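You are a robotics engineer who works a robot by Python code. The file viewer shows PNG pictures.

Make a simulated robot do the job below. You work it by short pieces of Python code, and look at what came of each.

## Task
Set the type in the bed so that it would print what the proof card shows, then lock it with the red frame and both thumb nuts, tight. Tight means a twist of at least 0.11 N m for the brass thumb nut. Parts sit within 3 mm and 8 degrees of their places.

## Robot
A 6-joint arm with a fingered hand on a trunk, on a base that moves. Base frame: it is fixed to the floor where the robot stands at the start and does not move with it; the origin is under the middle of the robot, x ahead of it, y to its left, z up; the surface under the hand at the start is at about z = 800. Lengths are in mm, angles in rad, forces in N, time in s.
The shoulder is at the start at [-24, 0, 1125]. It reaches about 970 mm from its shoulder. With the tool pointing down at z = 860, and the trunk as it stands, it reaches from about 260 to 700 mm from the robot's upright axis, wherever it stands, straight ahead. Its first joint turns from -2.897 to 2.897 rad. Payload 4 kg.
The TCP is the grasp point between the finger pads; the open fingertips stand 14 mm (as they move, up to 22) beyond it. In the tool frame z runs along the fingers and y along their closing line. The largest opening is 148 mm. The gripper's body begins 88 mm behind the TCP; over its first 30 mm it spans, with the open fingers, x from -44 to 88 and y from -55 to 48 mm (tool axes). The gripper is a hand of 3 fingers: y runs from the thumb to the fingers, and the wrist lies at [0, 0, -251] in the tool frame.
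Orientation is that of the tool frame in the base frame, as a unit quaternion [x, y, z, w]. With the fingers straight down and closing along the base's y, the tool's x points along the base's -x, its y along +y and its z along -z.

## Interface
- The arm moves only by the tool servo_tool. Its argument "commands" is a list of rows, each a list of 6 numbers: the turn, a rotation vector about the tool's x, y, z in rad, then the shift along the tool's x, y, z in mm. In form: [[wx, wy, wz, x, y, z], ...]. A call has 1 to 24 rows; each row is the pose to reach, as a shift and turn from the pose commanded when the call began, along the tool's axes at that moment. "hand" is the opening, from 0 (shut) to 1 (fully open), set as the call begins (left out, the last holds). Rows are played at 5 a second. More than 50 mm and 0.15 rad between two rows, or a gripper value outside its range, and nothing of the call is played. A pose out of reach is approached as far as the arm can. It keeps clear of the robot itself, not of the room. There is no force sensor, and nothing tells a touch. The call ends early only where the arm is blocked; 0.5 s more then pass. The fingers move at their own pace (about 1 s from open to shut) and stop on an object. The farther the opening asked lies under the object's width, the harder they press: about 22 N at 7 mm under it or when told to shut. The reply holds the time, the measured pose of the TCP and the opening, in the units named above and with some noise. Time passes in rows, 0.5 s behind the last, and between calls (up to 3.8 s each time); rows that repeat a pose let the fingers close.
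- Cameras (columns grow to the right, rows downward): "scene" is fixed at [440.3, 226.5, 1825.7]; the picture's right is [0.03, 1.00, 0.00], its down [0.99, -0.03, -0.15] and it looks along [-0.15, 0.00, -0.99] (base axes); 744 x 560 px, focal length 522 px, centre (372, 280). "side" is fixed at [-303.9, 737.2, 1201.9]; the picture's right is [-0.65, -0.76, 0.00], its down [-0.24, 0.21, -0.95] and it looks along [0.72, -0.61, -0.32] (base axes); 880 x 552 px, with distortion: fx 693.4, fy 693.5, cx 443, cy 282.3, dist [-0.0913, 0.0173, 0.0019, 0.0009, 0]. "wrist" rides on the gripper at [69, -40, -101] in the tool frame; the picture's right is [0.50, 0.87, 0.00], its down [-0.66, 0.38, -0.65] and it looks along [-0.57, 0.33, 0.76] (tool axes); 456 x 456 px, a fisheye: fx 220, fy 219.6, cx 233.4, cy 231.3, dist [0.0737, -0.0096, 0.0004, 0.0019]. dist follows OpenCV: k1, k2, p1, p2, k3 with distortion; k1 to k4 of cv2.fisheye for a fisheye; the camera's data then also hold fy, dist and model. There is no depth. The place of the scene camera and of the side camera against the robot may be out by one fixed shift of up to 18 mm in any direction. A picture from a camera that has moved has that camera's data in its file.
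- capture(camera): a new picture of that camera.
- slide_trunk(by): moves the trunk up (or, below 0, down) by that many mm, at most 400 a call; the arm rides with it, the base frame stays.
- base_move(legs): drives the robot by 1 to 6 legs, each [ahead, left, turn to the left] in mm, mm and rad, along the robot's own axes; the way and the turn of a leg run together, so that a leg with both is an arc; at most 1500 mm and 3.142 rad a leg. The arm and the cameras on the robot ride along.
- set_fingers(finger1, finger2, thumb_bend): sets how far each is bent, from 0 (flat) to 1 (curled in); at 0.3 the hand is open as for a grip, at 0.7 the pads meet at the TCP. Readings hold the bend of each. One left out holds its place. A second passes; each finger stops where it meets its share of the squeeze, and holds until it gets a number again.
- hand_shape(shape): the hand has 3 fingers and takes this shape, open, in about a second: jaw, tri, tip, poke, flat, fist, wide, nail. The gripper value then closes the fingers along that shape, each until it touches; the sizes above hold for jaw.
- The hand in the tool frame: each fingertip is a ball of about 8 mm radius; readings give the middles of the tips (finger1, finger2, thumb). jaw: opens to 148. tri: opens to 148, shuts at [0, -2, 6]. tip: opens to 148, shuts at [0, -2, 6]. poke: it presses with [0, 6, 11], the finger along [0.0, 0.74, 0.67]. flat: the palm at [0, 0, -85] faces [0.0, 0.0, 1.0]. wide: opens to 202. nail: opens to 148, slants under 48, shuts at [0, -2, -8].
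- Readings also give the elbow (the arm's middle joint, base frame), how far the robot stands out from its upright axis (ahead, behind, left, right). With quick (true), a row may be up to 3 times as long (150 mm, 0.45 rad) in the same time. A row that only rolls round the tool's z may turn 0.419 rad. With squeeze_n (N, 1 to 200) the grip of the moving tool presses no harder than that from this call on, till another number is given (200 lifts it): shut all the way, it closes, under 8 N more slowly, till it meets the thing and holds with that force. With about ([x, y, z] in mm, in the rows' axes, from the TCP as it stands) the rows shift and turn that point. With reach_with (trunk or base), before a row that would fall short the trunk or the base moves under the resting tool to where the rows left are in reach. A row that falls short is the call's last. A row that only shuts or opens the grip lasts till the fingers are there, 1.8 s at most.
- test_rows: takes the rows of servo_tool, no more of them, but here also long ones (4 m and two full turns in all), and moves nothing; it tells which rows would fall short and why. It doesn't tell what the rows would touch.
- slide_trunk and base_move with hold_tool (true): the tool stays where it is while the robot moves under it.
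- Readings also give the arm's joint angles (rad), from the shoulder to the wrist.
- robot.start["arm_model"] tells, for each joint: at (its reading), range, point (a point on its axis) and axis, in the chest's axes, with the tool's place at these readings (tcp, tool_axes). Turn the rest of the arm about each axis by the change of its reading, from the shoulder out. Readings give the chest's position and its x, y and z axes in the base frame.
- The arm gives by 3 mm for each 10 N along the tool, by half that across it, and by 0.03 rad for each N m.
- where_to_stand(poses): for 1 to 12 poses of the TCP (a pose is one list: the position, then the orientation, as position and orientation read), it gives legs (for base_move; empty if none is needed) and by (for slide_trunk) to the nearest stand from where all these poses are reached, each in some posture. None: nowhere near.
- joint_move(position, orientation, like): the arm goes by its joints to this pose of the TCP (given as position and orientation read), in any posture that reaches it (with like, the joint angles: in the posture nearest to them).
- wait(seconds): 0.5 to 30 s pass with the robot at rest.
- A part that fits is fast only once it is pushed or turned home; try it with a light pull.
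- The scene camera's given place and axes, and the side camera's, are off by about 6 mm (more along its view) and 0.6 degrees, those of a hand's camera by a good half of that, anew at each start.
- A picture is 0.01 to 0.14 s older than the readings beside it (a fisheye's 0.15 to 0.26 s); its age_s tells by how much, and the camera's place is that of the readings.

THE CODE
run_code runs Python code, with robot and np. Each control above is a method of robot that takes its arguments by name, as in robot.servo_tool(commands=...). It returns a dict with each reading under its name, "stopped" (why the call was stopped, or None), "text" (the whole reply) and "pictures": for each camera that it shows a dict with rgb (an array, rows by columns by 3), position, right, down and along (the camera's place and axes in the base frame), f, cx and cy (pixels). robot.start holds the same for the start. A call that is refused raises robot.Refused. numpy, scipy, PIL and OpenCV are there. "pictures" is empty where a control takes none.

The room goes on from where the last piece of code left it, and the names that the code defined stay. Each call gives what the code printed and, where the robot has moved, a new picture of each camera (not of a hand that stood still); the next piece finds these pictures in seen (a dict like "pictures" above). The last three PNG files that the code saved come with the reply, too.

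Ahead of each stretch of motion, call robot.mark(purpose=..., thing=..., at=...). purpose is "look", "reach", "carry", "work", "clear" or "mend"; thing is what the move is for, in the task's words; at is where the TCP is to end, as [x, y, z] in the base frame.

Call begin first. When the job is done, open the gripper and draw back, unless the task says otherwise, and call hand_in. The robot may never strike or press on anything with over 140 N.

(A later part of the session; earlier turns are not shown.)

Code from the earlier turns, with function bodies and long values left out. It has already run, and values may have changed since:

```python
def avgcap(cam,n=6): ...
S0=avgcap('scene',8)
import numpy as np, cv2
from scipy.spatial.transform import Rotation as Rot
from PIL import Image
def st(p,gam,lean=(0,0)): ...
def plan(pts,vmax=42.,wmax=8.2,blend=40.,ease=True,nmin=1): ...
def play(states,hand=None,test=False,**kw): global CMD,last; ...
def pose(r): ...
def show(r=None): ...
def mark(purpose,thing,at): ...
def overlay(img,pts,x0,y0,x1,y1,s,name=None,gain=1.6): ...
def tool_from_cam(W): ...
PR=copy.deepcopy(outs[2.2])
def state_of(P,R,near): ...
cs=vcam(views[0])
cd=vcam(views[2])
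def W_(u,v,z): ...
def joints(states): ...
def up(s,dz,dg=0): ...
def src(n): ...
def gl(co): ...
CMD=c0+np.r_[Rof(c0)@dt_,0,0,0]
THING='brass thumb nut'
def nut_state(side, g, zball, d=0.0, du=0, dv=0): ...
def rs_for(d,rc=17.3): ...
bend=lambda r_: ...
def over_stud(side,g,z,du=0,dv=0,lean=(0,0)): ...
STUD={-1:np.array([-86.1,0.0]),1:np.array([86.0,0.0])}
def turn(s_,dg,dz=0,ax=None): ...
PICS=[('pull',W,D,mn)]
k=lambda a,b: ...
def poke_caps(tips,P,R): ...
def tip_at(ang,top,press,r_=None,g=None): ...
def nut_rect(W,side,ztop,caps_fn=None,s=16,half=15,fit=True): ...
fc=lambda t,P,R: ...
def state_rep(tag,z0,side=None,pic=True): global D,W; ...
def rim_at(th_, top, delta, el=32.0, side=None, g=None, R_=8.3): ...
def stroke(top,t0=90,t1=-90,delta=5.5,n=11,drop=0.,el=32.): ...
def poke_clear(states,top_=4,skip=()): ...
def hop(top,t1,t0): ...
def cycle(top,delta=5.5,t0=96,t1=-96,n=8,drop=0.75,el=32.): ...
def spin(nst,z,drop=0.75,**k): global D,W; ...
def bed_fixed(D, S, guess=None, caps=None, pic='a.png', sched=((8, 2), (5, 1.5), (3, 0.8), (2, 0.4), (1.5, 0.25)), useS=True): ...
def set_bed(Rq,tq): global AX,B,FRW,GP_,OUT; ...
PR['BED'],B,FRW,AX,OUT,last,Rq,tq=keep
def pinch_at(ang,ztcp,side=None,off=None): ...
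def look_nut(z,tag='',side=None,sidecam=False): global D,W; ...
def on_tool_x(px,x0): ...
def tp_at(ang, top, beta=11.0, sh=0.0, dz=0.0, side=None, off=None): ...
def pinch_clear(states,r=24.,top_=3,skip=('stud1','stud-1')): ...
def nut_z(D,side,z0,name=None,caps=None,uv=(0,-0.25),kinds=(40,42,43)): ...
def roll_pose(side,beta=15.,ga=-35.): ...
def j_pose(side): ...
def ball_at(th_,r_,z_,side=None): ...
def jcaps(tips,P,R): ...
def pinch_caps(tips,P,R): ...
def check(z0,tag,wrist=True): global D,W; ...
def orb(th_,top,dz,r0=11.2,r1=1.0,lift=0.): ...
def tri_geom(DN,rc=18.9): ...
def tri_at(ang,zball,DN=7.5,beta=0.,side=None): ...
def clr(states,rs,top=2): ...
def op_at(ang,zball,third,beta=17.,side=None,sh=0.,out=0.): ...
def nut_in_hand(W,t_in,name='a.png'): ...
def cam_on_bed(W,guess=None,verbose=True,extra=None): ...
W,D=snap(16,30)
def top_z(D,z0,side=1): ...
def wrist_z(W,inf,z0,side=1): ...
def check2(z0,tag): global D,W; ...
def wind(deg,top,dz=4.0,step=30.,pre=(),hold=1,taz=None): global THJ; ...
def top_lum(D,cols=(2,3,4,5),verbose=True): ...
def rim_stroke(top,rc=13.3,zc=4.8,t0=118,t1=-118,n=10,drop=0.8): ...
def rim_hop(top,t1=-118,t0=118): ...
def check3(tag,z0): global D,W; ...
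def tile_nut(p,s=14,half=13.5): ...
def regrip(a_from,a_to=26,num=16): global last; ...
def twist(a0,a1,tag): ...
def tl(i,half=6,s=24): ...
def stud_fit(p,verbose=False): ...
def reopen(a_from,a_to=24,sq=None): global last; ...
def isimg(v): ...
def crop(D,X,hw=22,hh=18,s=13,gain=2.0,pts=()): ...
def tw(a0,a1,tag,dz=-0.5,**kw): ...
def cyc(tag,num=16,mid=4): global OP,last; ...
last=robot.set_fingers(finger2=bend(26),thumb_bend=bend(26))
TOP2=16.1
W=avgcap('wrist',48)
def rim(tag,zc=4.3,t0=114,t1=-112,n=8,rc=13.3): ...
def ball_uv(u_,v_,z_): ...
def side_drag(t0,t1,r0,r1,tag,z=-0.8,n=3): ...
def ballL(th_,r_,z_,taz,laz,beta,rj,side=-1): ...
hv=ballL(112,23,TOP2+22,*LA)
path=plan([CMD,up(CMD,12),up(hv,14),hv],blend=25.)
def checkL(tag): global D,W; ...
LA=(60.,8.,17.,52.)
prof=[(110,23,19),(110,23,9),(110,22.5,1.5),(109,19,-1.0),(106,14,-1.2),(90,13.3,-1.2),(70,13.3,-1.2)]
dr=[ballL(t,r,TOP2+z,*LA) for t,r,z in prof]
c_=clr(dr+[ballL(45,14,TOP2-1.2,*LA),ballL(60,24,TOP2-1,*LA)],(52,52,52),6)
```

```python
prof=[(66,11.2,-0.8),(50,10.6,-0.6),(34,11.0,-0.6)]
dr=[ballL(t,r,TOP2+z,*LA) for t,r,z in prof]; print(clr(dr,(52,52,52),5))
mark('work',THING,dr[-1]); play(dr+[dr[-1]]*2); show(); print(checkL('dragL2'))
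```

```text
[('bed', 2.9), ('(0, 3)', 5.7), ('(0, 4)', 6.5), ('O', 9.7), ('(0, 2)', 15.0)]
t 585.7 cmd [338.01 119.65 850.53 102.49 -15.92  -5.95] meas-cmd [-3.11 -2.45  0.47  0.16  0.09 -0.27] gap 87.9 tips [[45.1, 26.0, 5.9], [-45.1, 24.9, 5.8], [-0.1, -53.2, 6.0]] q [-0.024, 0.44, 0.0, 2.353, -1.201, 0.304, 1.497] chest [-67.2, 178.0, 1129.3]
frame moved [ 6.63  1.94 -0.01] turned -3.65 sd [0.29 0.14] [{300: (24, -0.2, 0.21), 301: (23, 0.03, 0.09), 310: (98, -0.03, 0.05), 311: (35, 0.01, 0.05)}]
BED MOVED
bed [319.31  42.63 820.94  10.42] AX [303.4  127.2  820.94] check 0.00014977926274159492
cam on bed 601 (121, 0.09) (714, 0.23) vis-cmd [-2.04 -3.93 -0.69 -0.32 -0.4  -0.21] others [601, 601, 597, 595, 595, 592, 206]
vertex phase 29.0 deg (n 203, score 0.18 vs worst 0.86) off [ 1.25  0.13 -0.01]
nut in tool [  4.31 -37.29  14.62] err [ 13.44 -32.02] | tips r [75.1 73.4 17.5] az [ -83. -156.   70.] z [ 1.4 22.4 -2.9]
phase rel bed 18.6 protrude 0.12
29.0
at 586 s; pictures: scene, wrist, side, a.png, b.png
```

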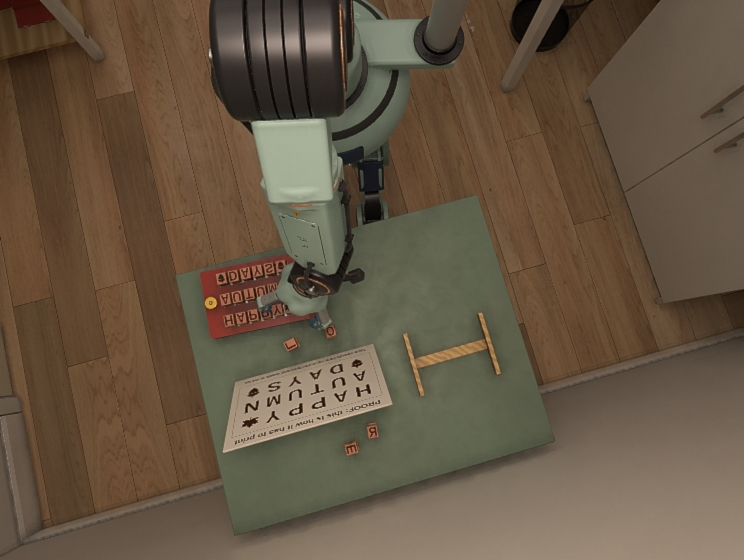

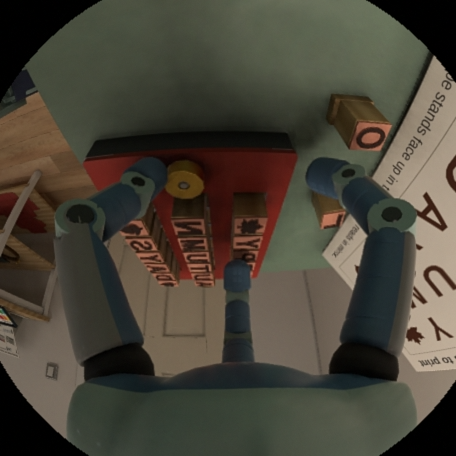

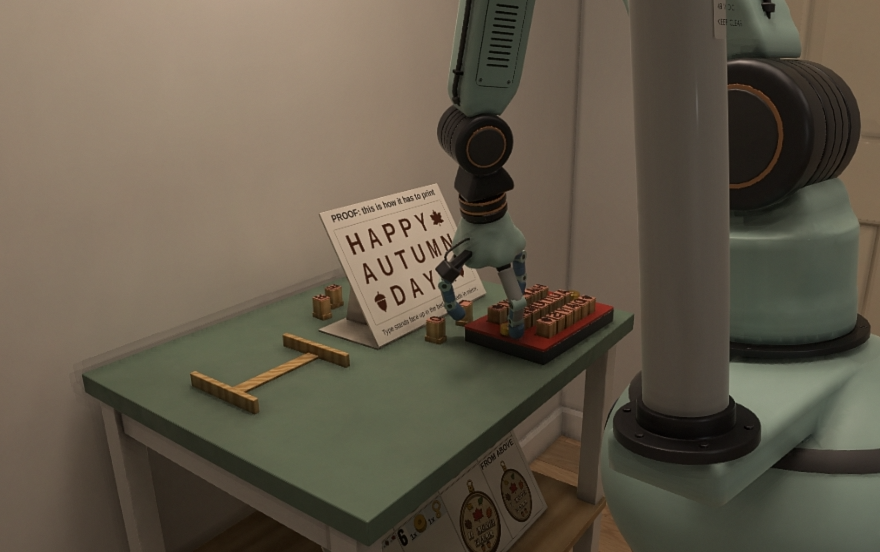

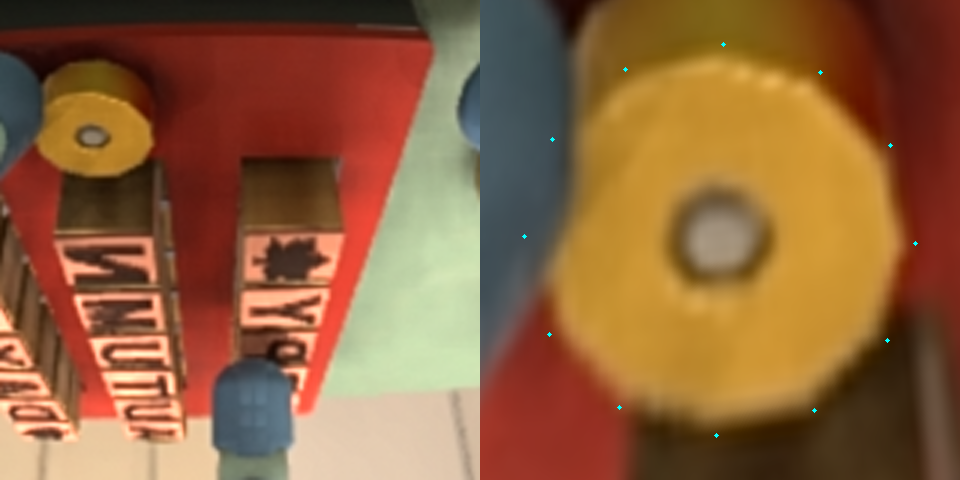

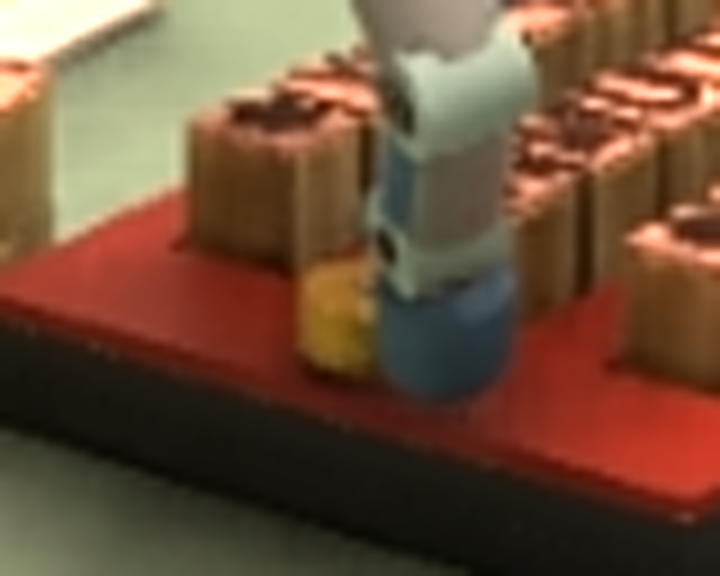

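```python
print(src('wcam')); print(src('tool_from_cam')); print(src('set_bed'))
for i in range(78,len(PICS)):
    p=PICS[i]; Wq=p[1]
    try:
        Pm,Rm=tool_from_cam(Wq); sm=state_of(Pm,Rm,p[7][3]); sv=state_of(p[6]['P'],p[6]['R'],p[7][3])
        print(i,p[0].ljust(9),'avgmeas-cmd',np.round(sm-p[7],2),'read',np.round(np.array(p[3]['position'])-p[7][:3],1),'vis',np.round(sv-p[7],1)[:3],'chest',p[3]['chest position'])
    except Exception as e: print(i,e)
ps=np.array([robot.capture(camera='wrist')['pictures']['wrist']['position'] for _ in range(6)]); print(ps)
```

```text
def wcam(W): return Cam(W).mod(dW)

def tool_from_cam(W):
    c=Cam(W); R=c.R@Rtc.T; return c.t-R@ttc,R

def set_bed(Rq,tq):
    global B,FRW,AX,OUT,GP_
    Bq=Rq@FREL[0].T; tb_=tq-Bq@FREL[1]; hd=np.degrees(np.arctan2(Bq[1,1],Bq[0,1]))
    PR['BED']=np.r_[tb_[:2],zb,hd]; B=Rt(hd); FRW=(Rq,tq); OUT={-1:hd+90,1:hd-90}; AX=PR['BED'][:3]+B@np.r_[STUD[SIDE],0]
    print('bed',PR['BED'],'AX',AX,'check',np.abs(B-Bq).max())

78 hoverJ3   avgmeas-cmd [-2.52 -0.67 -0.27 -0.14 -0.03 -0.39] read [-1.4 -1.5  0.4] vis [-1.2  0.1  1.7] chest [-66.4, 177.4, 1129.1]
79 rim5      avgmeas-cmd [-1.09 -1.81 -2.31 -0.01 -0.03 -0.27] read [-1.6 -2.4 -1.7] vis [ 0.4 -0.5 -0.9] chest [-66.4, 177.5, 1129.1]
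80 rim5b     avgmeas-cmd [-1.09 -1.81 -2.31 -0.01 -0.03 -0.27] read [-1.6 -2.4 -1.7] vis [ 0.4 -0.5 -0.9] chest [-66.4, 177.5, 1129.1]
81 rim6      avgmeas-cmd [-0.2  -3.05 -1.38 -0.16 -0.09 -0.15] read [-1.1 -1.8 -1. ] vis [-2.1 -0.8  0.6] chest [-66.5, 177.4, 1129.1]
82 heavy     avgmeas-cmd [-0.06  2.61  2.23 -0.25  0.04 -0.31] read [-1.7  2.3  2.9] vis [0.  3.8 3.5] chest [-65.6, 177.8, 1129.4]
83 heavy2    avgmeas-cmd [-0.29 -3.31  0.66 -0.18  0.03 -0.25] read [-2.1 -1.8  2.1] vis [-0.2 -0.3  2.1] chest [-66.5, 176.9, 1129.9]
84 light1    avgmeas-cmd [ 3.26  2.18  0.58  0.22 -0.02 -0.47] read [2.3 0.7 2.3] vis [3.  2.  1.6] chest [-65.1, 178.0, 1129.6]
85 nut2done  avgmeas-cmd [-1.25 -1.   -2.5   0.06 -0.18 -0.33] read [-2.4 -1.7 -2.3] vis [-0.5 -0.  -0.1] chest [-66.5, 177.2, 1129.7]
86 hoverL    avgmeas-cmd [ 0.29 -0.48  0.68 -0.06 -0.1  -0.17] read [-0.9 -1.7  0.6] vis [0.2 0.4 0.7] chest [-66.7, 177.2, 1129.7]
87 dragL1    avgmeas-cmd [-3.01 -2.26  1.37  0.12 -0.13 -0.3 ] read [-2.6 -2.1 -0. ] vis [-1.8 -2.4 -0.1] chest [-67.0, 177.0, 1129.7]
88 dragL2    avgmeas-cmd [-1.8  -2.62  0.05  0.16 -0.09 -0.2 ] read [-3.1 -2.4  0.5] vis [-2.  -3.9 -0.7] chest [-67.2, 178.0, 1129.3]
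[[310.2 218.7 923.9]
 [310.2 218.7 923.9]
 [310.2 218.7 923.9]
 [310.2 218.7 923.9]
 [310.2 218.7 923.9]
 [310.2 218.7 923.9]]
at 586 s; pictures: none, as the robot has not moved
```

```python
AOFF=np.array([0.0,0.0,0.3])
def sweep(th0,th1,taz1,laz1,n,r_=22.,z_=0.5):
    return [ballL(th0+(th1-th0)*f,r_,TOP2+z_,62+(taz1-62)*f,10+(laz1-10)*min(1,f*1.0),17.,52.) for f in np.arange(1,n+1)/n]
for taz1,laz1 in ((-20,-20),(0,-5),(10,0),(20,5)):
    un=[ballL(62,21,TOP2-0.3,62,10,17.,52.)]; n=int(np.ceil((62-taz1)/7.8))
    sw=sweep(62,-18,taz1,laz1,n); LB=(taz1,laz1,17.,52.)
    dr=[ballL(t,r,TOP2+z,*LB) for t,r,z in[(-22,15,-0.8),(-32,12,-1),(-48,11,-1),(-64,11,-1)]]
    print(taz1,laz1,n,clr(un+sw,(52,52,52),4),clr(dr,(52,52,52),4),joints(un+sw+dr))
print(CMD,un[0])
```

```text
-20 -20 11 [('(0, 4)', 0.5), ('(0, 5)', 2.6), ('bed', 3.4), ('(0, 3)', 5.1)] [('bed', 2.7), ('(0, 3)', 4.3), ('(2, 4)', 6.3), ('(0, 2)', 6.5)] j4 2.33..2.36 j5 -1.19..-0.81 j6 0.31..0.41 j7 1.50..2.50 err 0.0
0 -5 8 [('bed', 3.4), ('(0, 4)', 4.2), ('(2, 4)', 6.5), ('(0, 3)', 6.5)] [('bed', 2.7), ('(0, 3)', 2.8), ('(0, 4)', 2.9), ('(2, 3)', 5.0)] j4 2.34..2.36 j5 -1.19..-0.97 j6 0.31..0.36 j7 1.50..2.32 err 0.0
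10 0 7 [('bed', 3.4), ('(0, 4)', 6.4), ('(0, 3)', 6.5), ('(2, 4)', 8.2)] [('bed', 2.7), ('(2, 3)', 6.6), ('(2, 4)', 7.7), ('(0, 4)', 7.8)] j4 2.33..2.36 j5 -1.19..-1.02 j6 0.31..0.34 j7 1.50..2.20 err 0.0
20 5 6 [('bed', 3.4), ('(0, 4)', 6.4), ('(0, 3)', 6.5), ('(1, 3)', 8.1)] [('bed', 2.7), ('(1, 3)', 6.5), ('(1, 2)', 8.7), ('(1, 4)', 9.7)] j4 2.32..2.36 j5 -1.19..-1.06 j6 0.31..0.33 j7 1.50..2.07 err 0.0
[338.01 119.65 850.53 102.49 -15.92  -5.95] [331.86 120.79 851.53 102.42 -15.93  -5.93]
at 586 s; pictures: none, as the robot has not moved
```

```python
taz1,laz1=15.,2.; LB=(taz1,laz1,17.,52.)
un=[ballL(62,21,TOP2-0.3,62,10,17.,52.)]; sw=sweep(62,-16,taz1,laz1,6)
dr=[ballL(t,r,TOP2+z,*LB) for t,r,z in[(-21,15.5,-0.8),(-30,12.3,-1),(-45,11.2,-1),(-60,11.2,-1)]]
print(clr(un+sw+dr,(52,52,52),4))
mark('work',THING,dr[-1]); play(un+sw+dr+[dr[-1]]*2); show(); print(checkL('dragL3'))
Pm,Rm=tool_from_cam(PICS[-1][1]); print('cam-read',state_of(Pm,Rm,CMD[3])-CMD)
```

```text
[('bed', 2.7), ('(0, 4)', 6.4), ('(0, 3)', 6.5), ('(1, 3)', 6.7)]
t 588.8 cmd [333.4   91.37 856.29  55.42 -16.6   -3.66] meas-cmd [-3.8   1.13  0.61 -0.46  0.78  0.16] gap 91.6 tips [[45.1, 26.0, 5.9], [-44.5, 25.8, 5.4], [0.2, -57.3, 5.7]] q [0.045, 0.426, 0.0, 2.337, -1.012, 0.316, 2.068] chest [-65.7, 177.4, 1130.0]
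frame moved [ 6.61  1.93 -0.01] turned -3.63 sd [0.28 0.13] [{300: (24, -0.12, 0.21), 301: (19, 0.02, 0.11), 310: (98, -0.02, 0.04), 311: (41, 0.02, 0.1)}]
cam on bed 785 (46, 0.28) (954, 0.21) vis-cmd [-2.72  3.9   1.09 -0.87  0.57  0.19] others [785, 784, 781, 781, 780, 433, 192]
vertex phase 28.5 deg (n 130, score 0.16 vs worst 0.82) off [-0.17  0.42 -0.  ]
nut in tool [ -9.64 -47.08  17.76] err [ -0.5  -41.81] | tips r [87.6 74.3 16.7] az [-126. -193.  -25.] z [19.  24.9 -1. ]
phase rel bed 18.1 protrude 0.36
28.5
cam-read [-1.99  3.09 -0.23 -0.52  0.8   0.26]
at 589 s; pictures: scene, wrist, side, a.png, b.png
```

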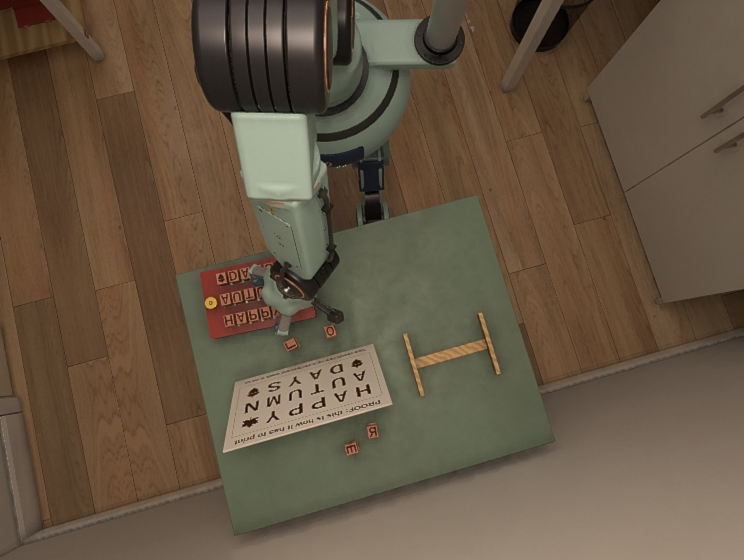

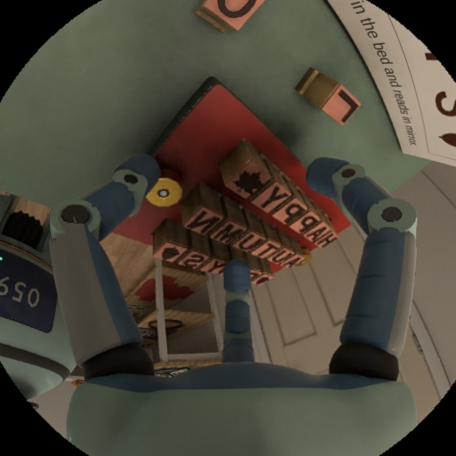

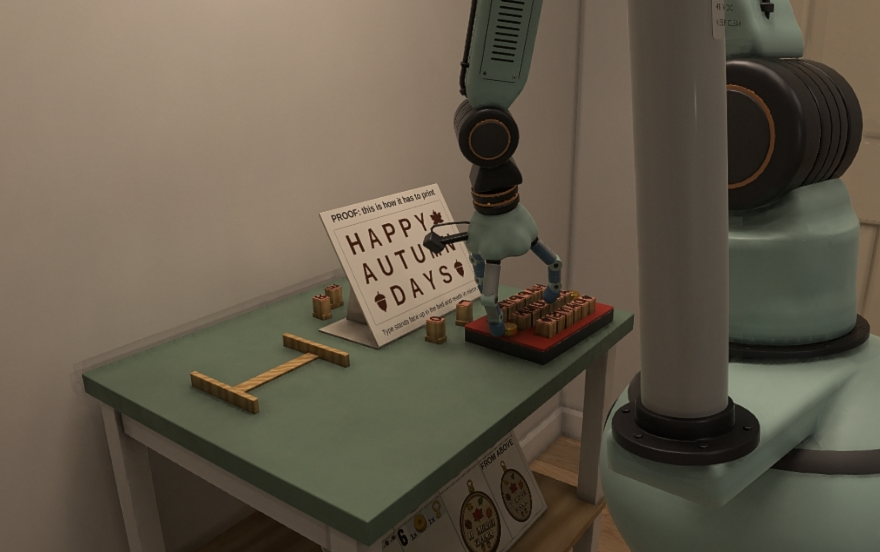

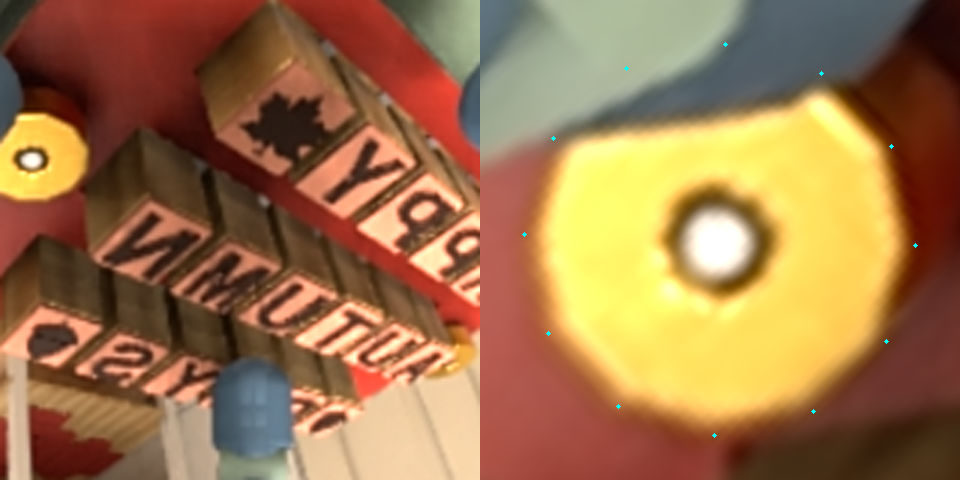

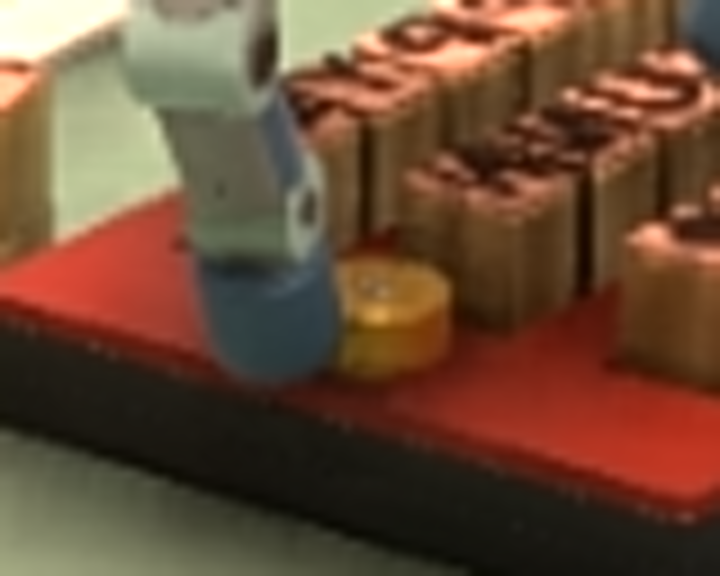

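```python
a1=ballL(-35,17,TOP2+4,*LB); a2=up(a1,45); END=st([290,265,985],CMD[3],(0,0))
path=[a1]+list(plan([a1,a2,END],blend=35.))
print(len(path),clr(path[:1],(60,60,60),3),clr(path[1:],(82,82,82),4),joints(path))
mark('clear',THING,END); play(path,hand=1.0); show()
SE=avgcap('scene',40); DE=avgcap('side',40); WE=avgcap('wrist',16); WE['rd']=last
c=cs.proj(PR['BED'][:3]+[0,0,20]).astype(int); im=overlay(SE['rgb'],[],c[0]-70,c[1]-55,c[0]+110,c[1]+165,5,gain=1.6); Image.fromarray(im[::-1,::-1]).save('a.png')
c=cd.proj(PR['BED'][:3]+[0,0,10]).astype(int); Image.fromarray(overlay(DE['rgb'],[],c[0]-90,c[1]-50,c[0]+95,c[1]+50,6,gain=1.9)).save('b.png')
```

```text
8 [('bed', 7.3), ('(1, 3)', 14.8), ('(2, 3)', 15.0)] [('bed', 30.7), ('(2, 2)', 37.2), ('(2, 3)', 37.6), ('L', 40.8)] j4 2.33..2.35 j5 -1.01..-0.06 j6 0.34..0.65 j7 1.45..2.08 err 0.0
t 590.9 cmd [290.   265.   985.    55.42   0.     0.  ] meas-cmd [-1.2   1.3   2.5  -0.13 -0.04 -0.36] gap 146.8 tips [[71.1, 41.5, 5.6], [-70.6, 40.5, 6.1], [0.2, -81.6, 6.0]] q [-0.286, 0.024, 0.0, 2.337, -0.066, 0.648, 1.464] chest [-66.0, 177.0, 1128.9]
at 591 s; pictures: scene, wrist, side, a.png, b.png
```

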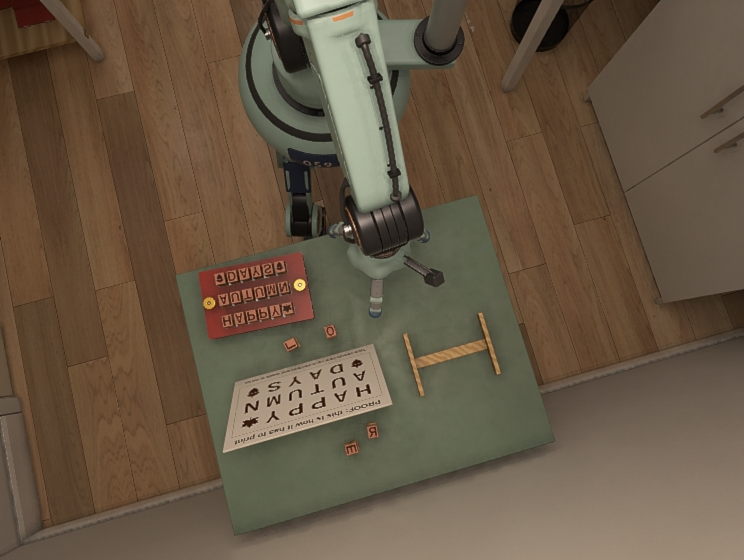

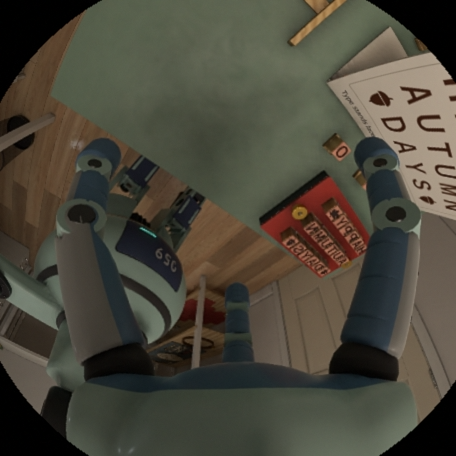

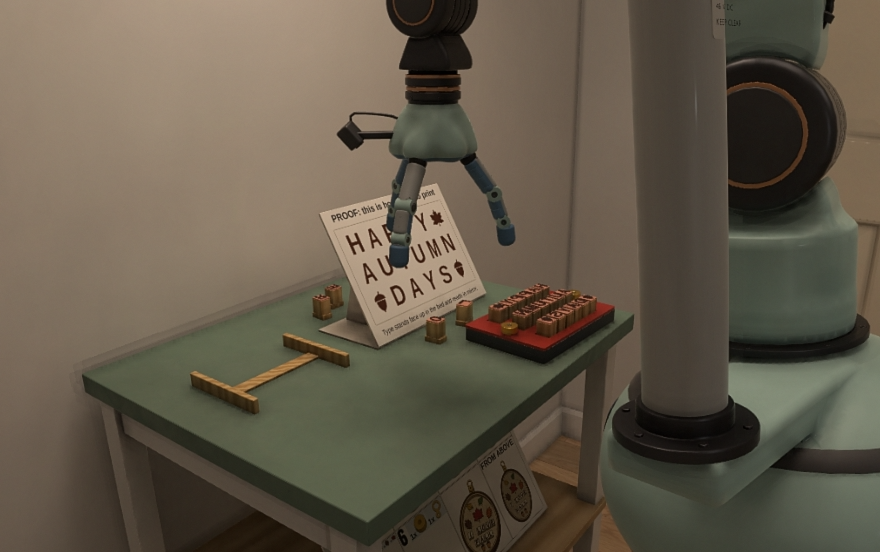

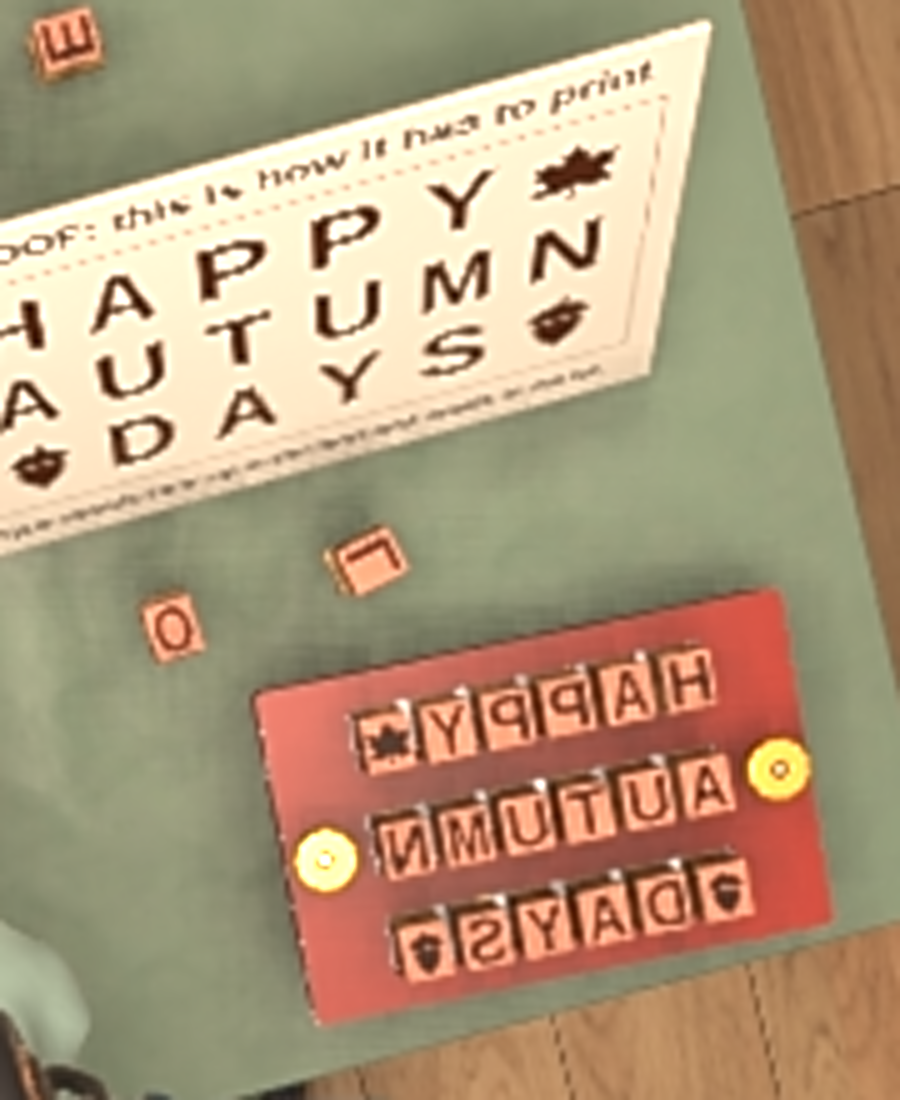

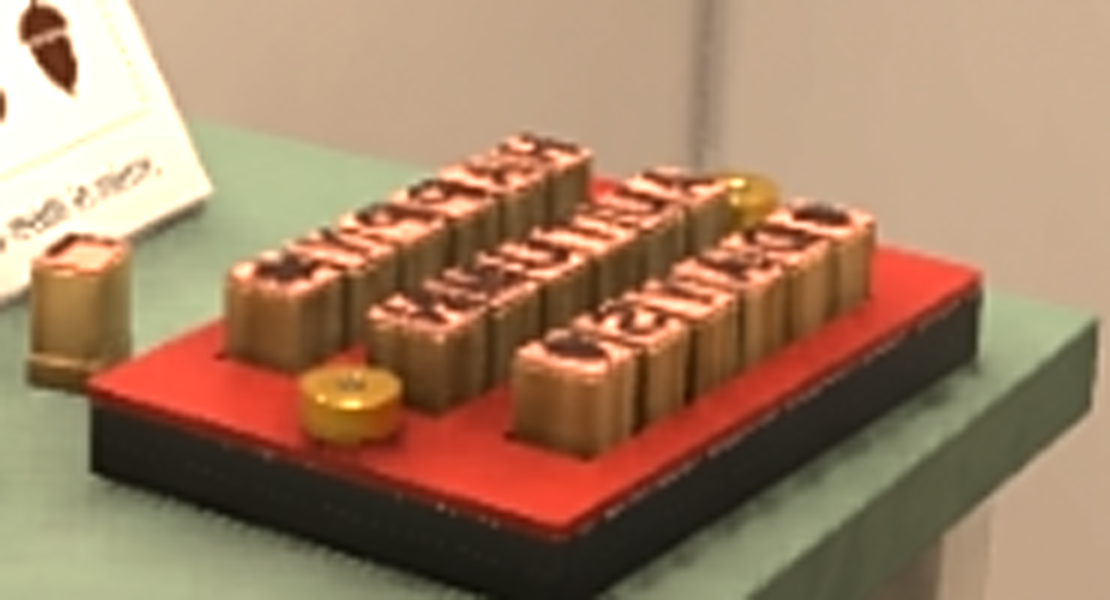

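```python
Ra,ta=bed_fixed(DE,SE,FRW,caps=jcaps(last['fingertips'],*pose(last)),pic=None)
a=overlay(S0['rgb'],[],170,190,560,540,2,gain=1.5); b=overlay(SE['rgb'],[],170,190,560,540,2,gain=1.5)
Image.fromarray(np.hstack([a,b])).save('a.png')
def shift_of(X,h=9):
    c=cs.proj(np.array(X,float)).round().astype(int); g=lambda S_:(S_['rgb']@[.5,.3,.2]).astype(np.float32)
    T_=g(S0)[c[1]-h:c[1]+h+1,c[0]-h:c[0]+h+1]; I_=g(SE)[c[1]-h-8:c[1]+h+9,c[0]-h-8:c[0]+h+9]; m=cv2.matchTemplate(I_,T_,cv2.TM_CCOEFF_NORMED); j=np.unravel_index(m.argmax(),m.shape); return (j[1]-8,j[0]-8),round(float(m.max()),2)
for k_ in 'OLRE': print(k_,shift_of(np.r_[PR['t_'+k_][:2],830]))
print('card',shift_of(W_(0,520,890),25))
```

```text
frame moved [ 9.97  2.27 -0.02] turned -3.98 sd [0.11 0.08] [{300: (25, -0.15, 0.19), 301: (20, 0.04, 0.08), 310: (98, -0.05, 0.07), 311: (56, -0.04, 0.08)}, {300: (98, 0.17, 0.17), 301: (59, 0.03, 0.08), 310: (98, 0.1, 0.1), 311: (59, 0.09, 0.16)}]
O ((np.int64(0), np.int64(0)), 1.0)
L ((np.int64(0), np.int64(0)), 1.0)
R ((np.int64(0), np.int64(0)), 1.0)
E ((np.int64(0), np.int64(0)), 1.0)
card ((np.int64(0), np.int64(0)), 1.0)
at 591 s; pictures: a.png
```

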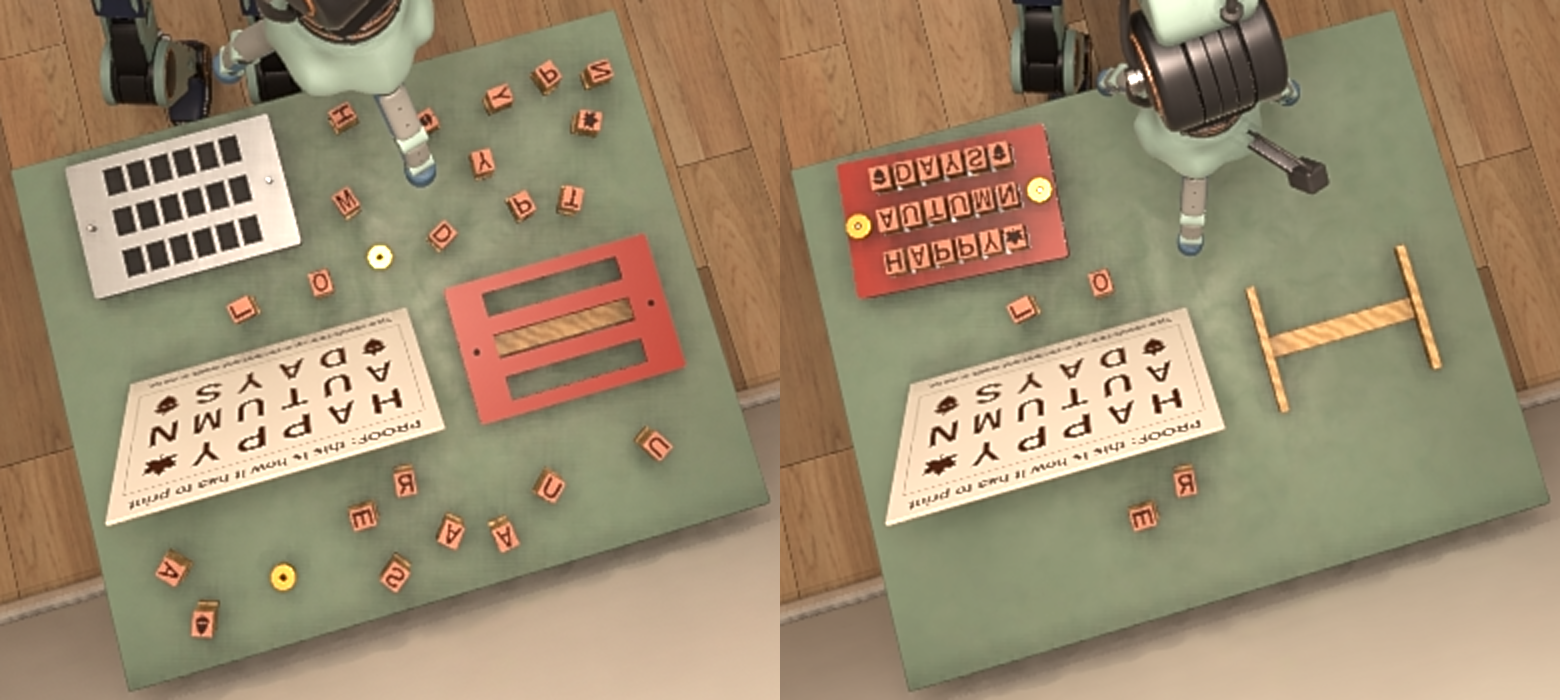

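Request:
hand_in()

```text
Handed in.
```

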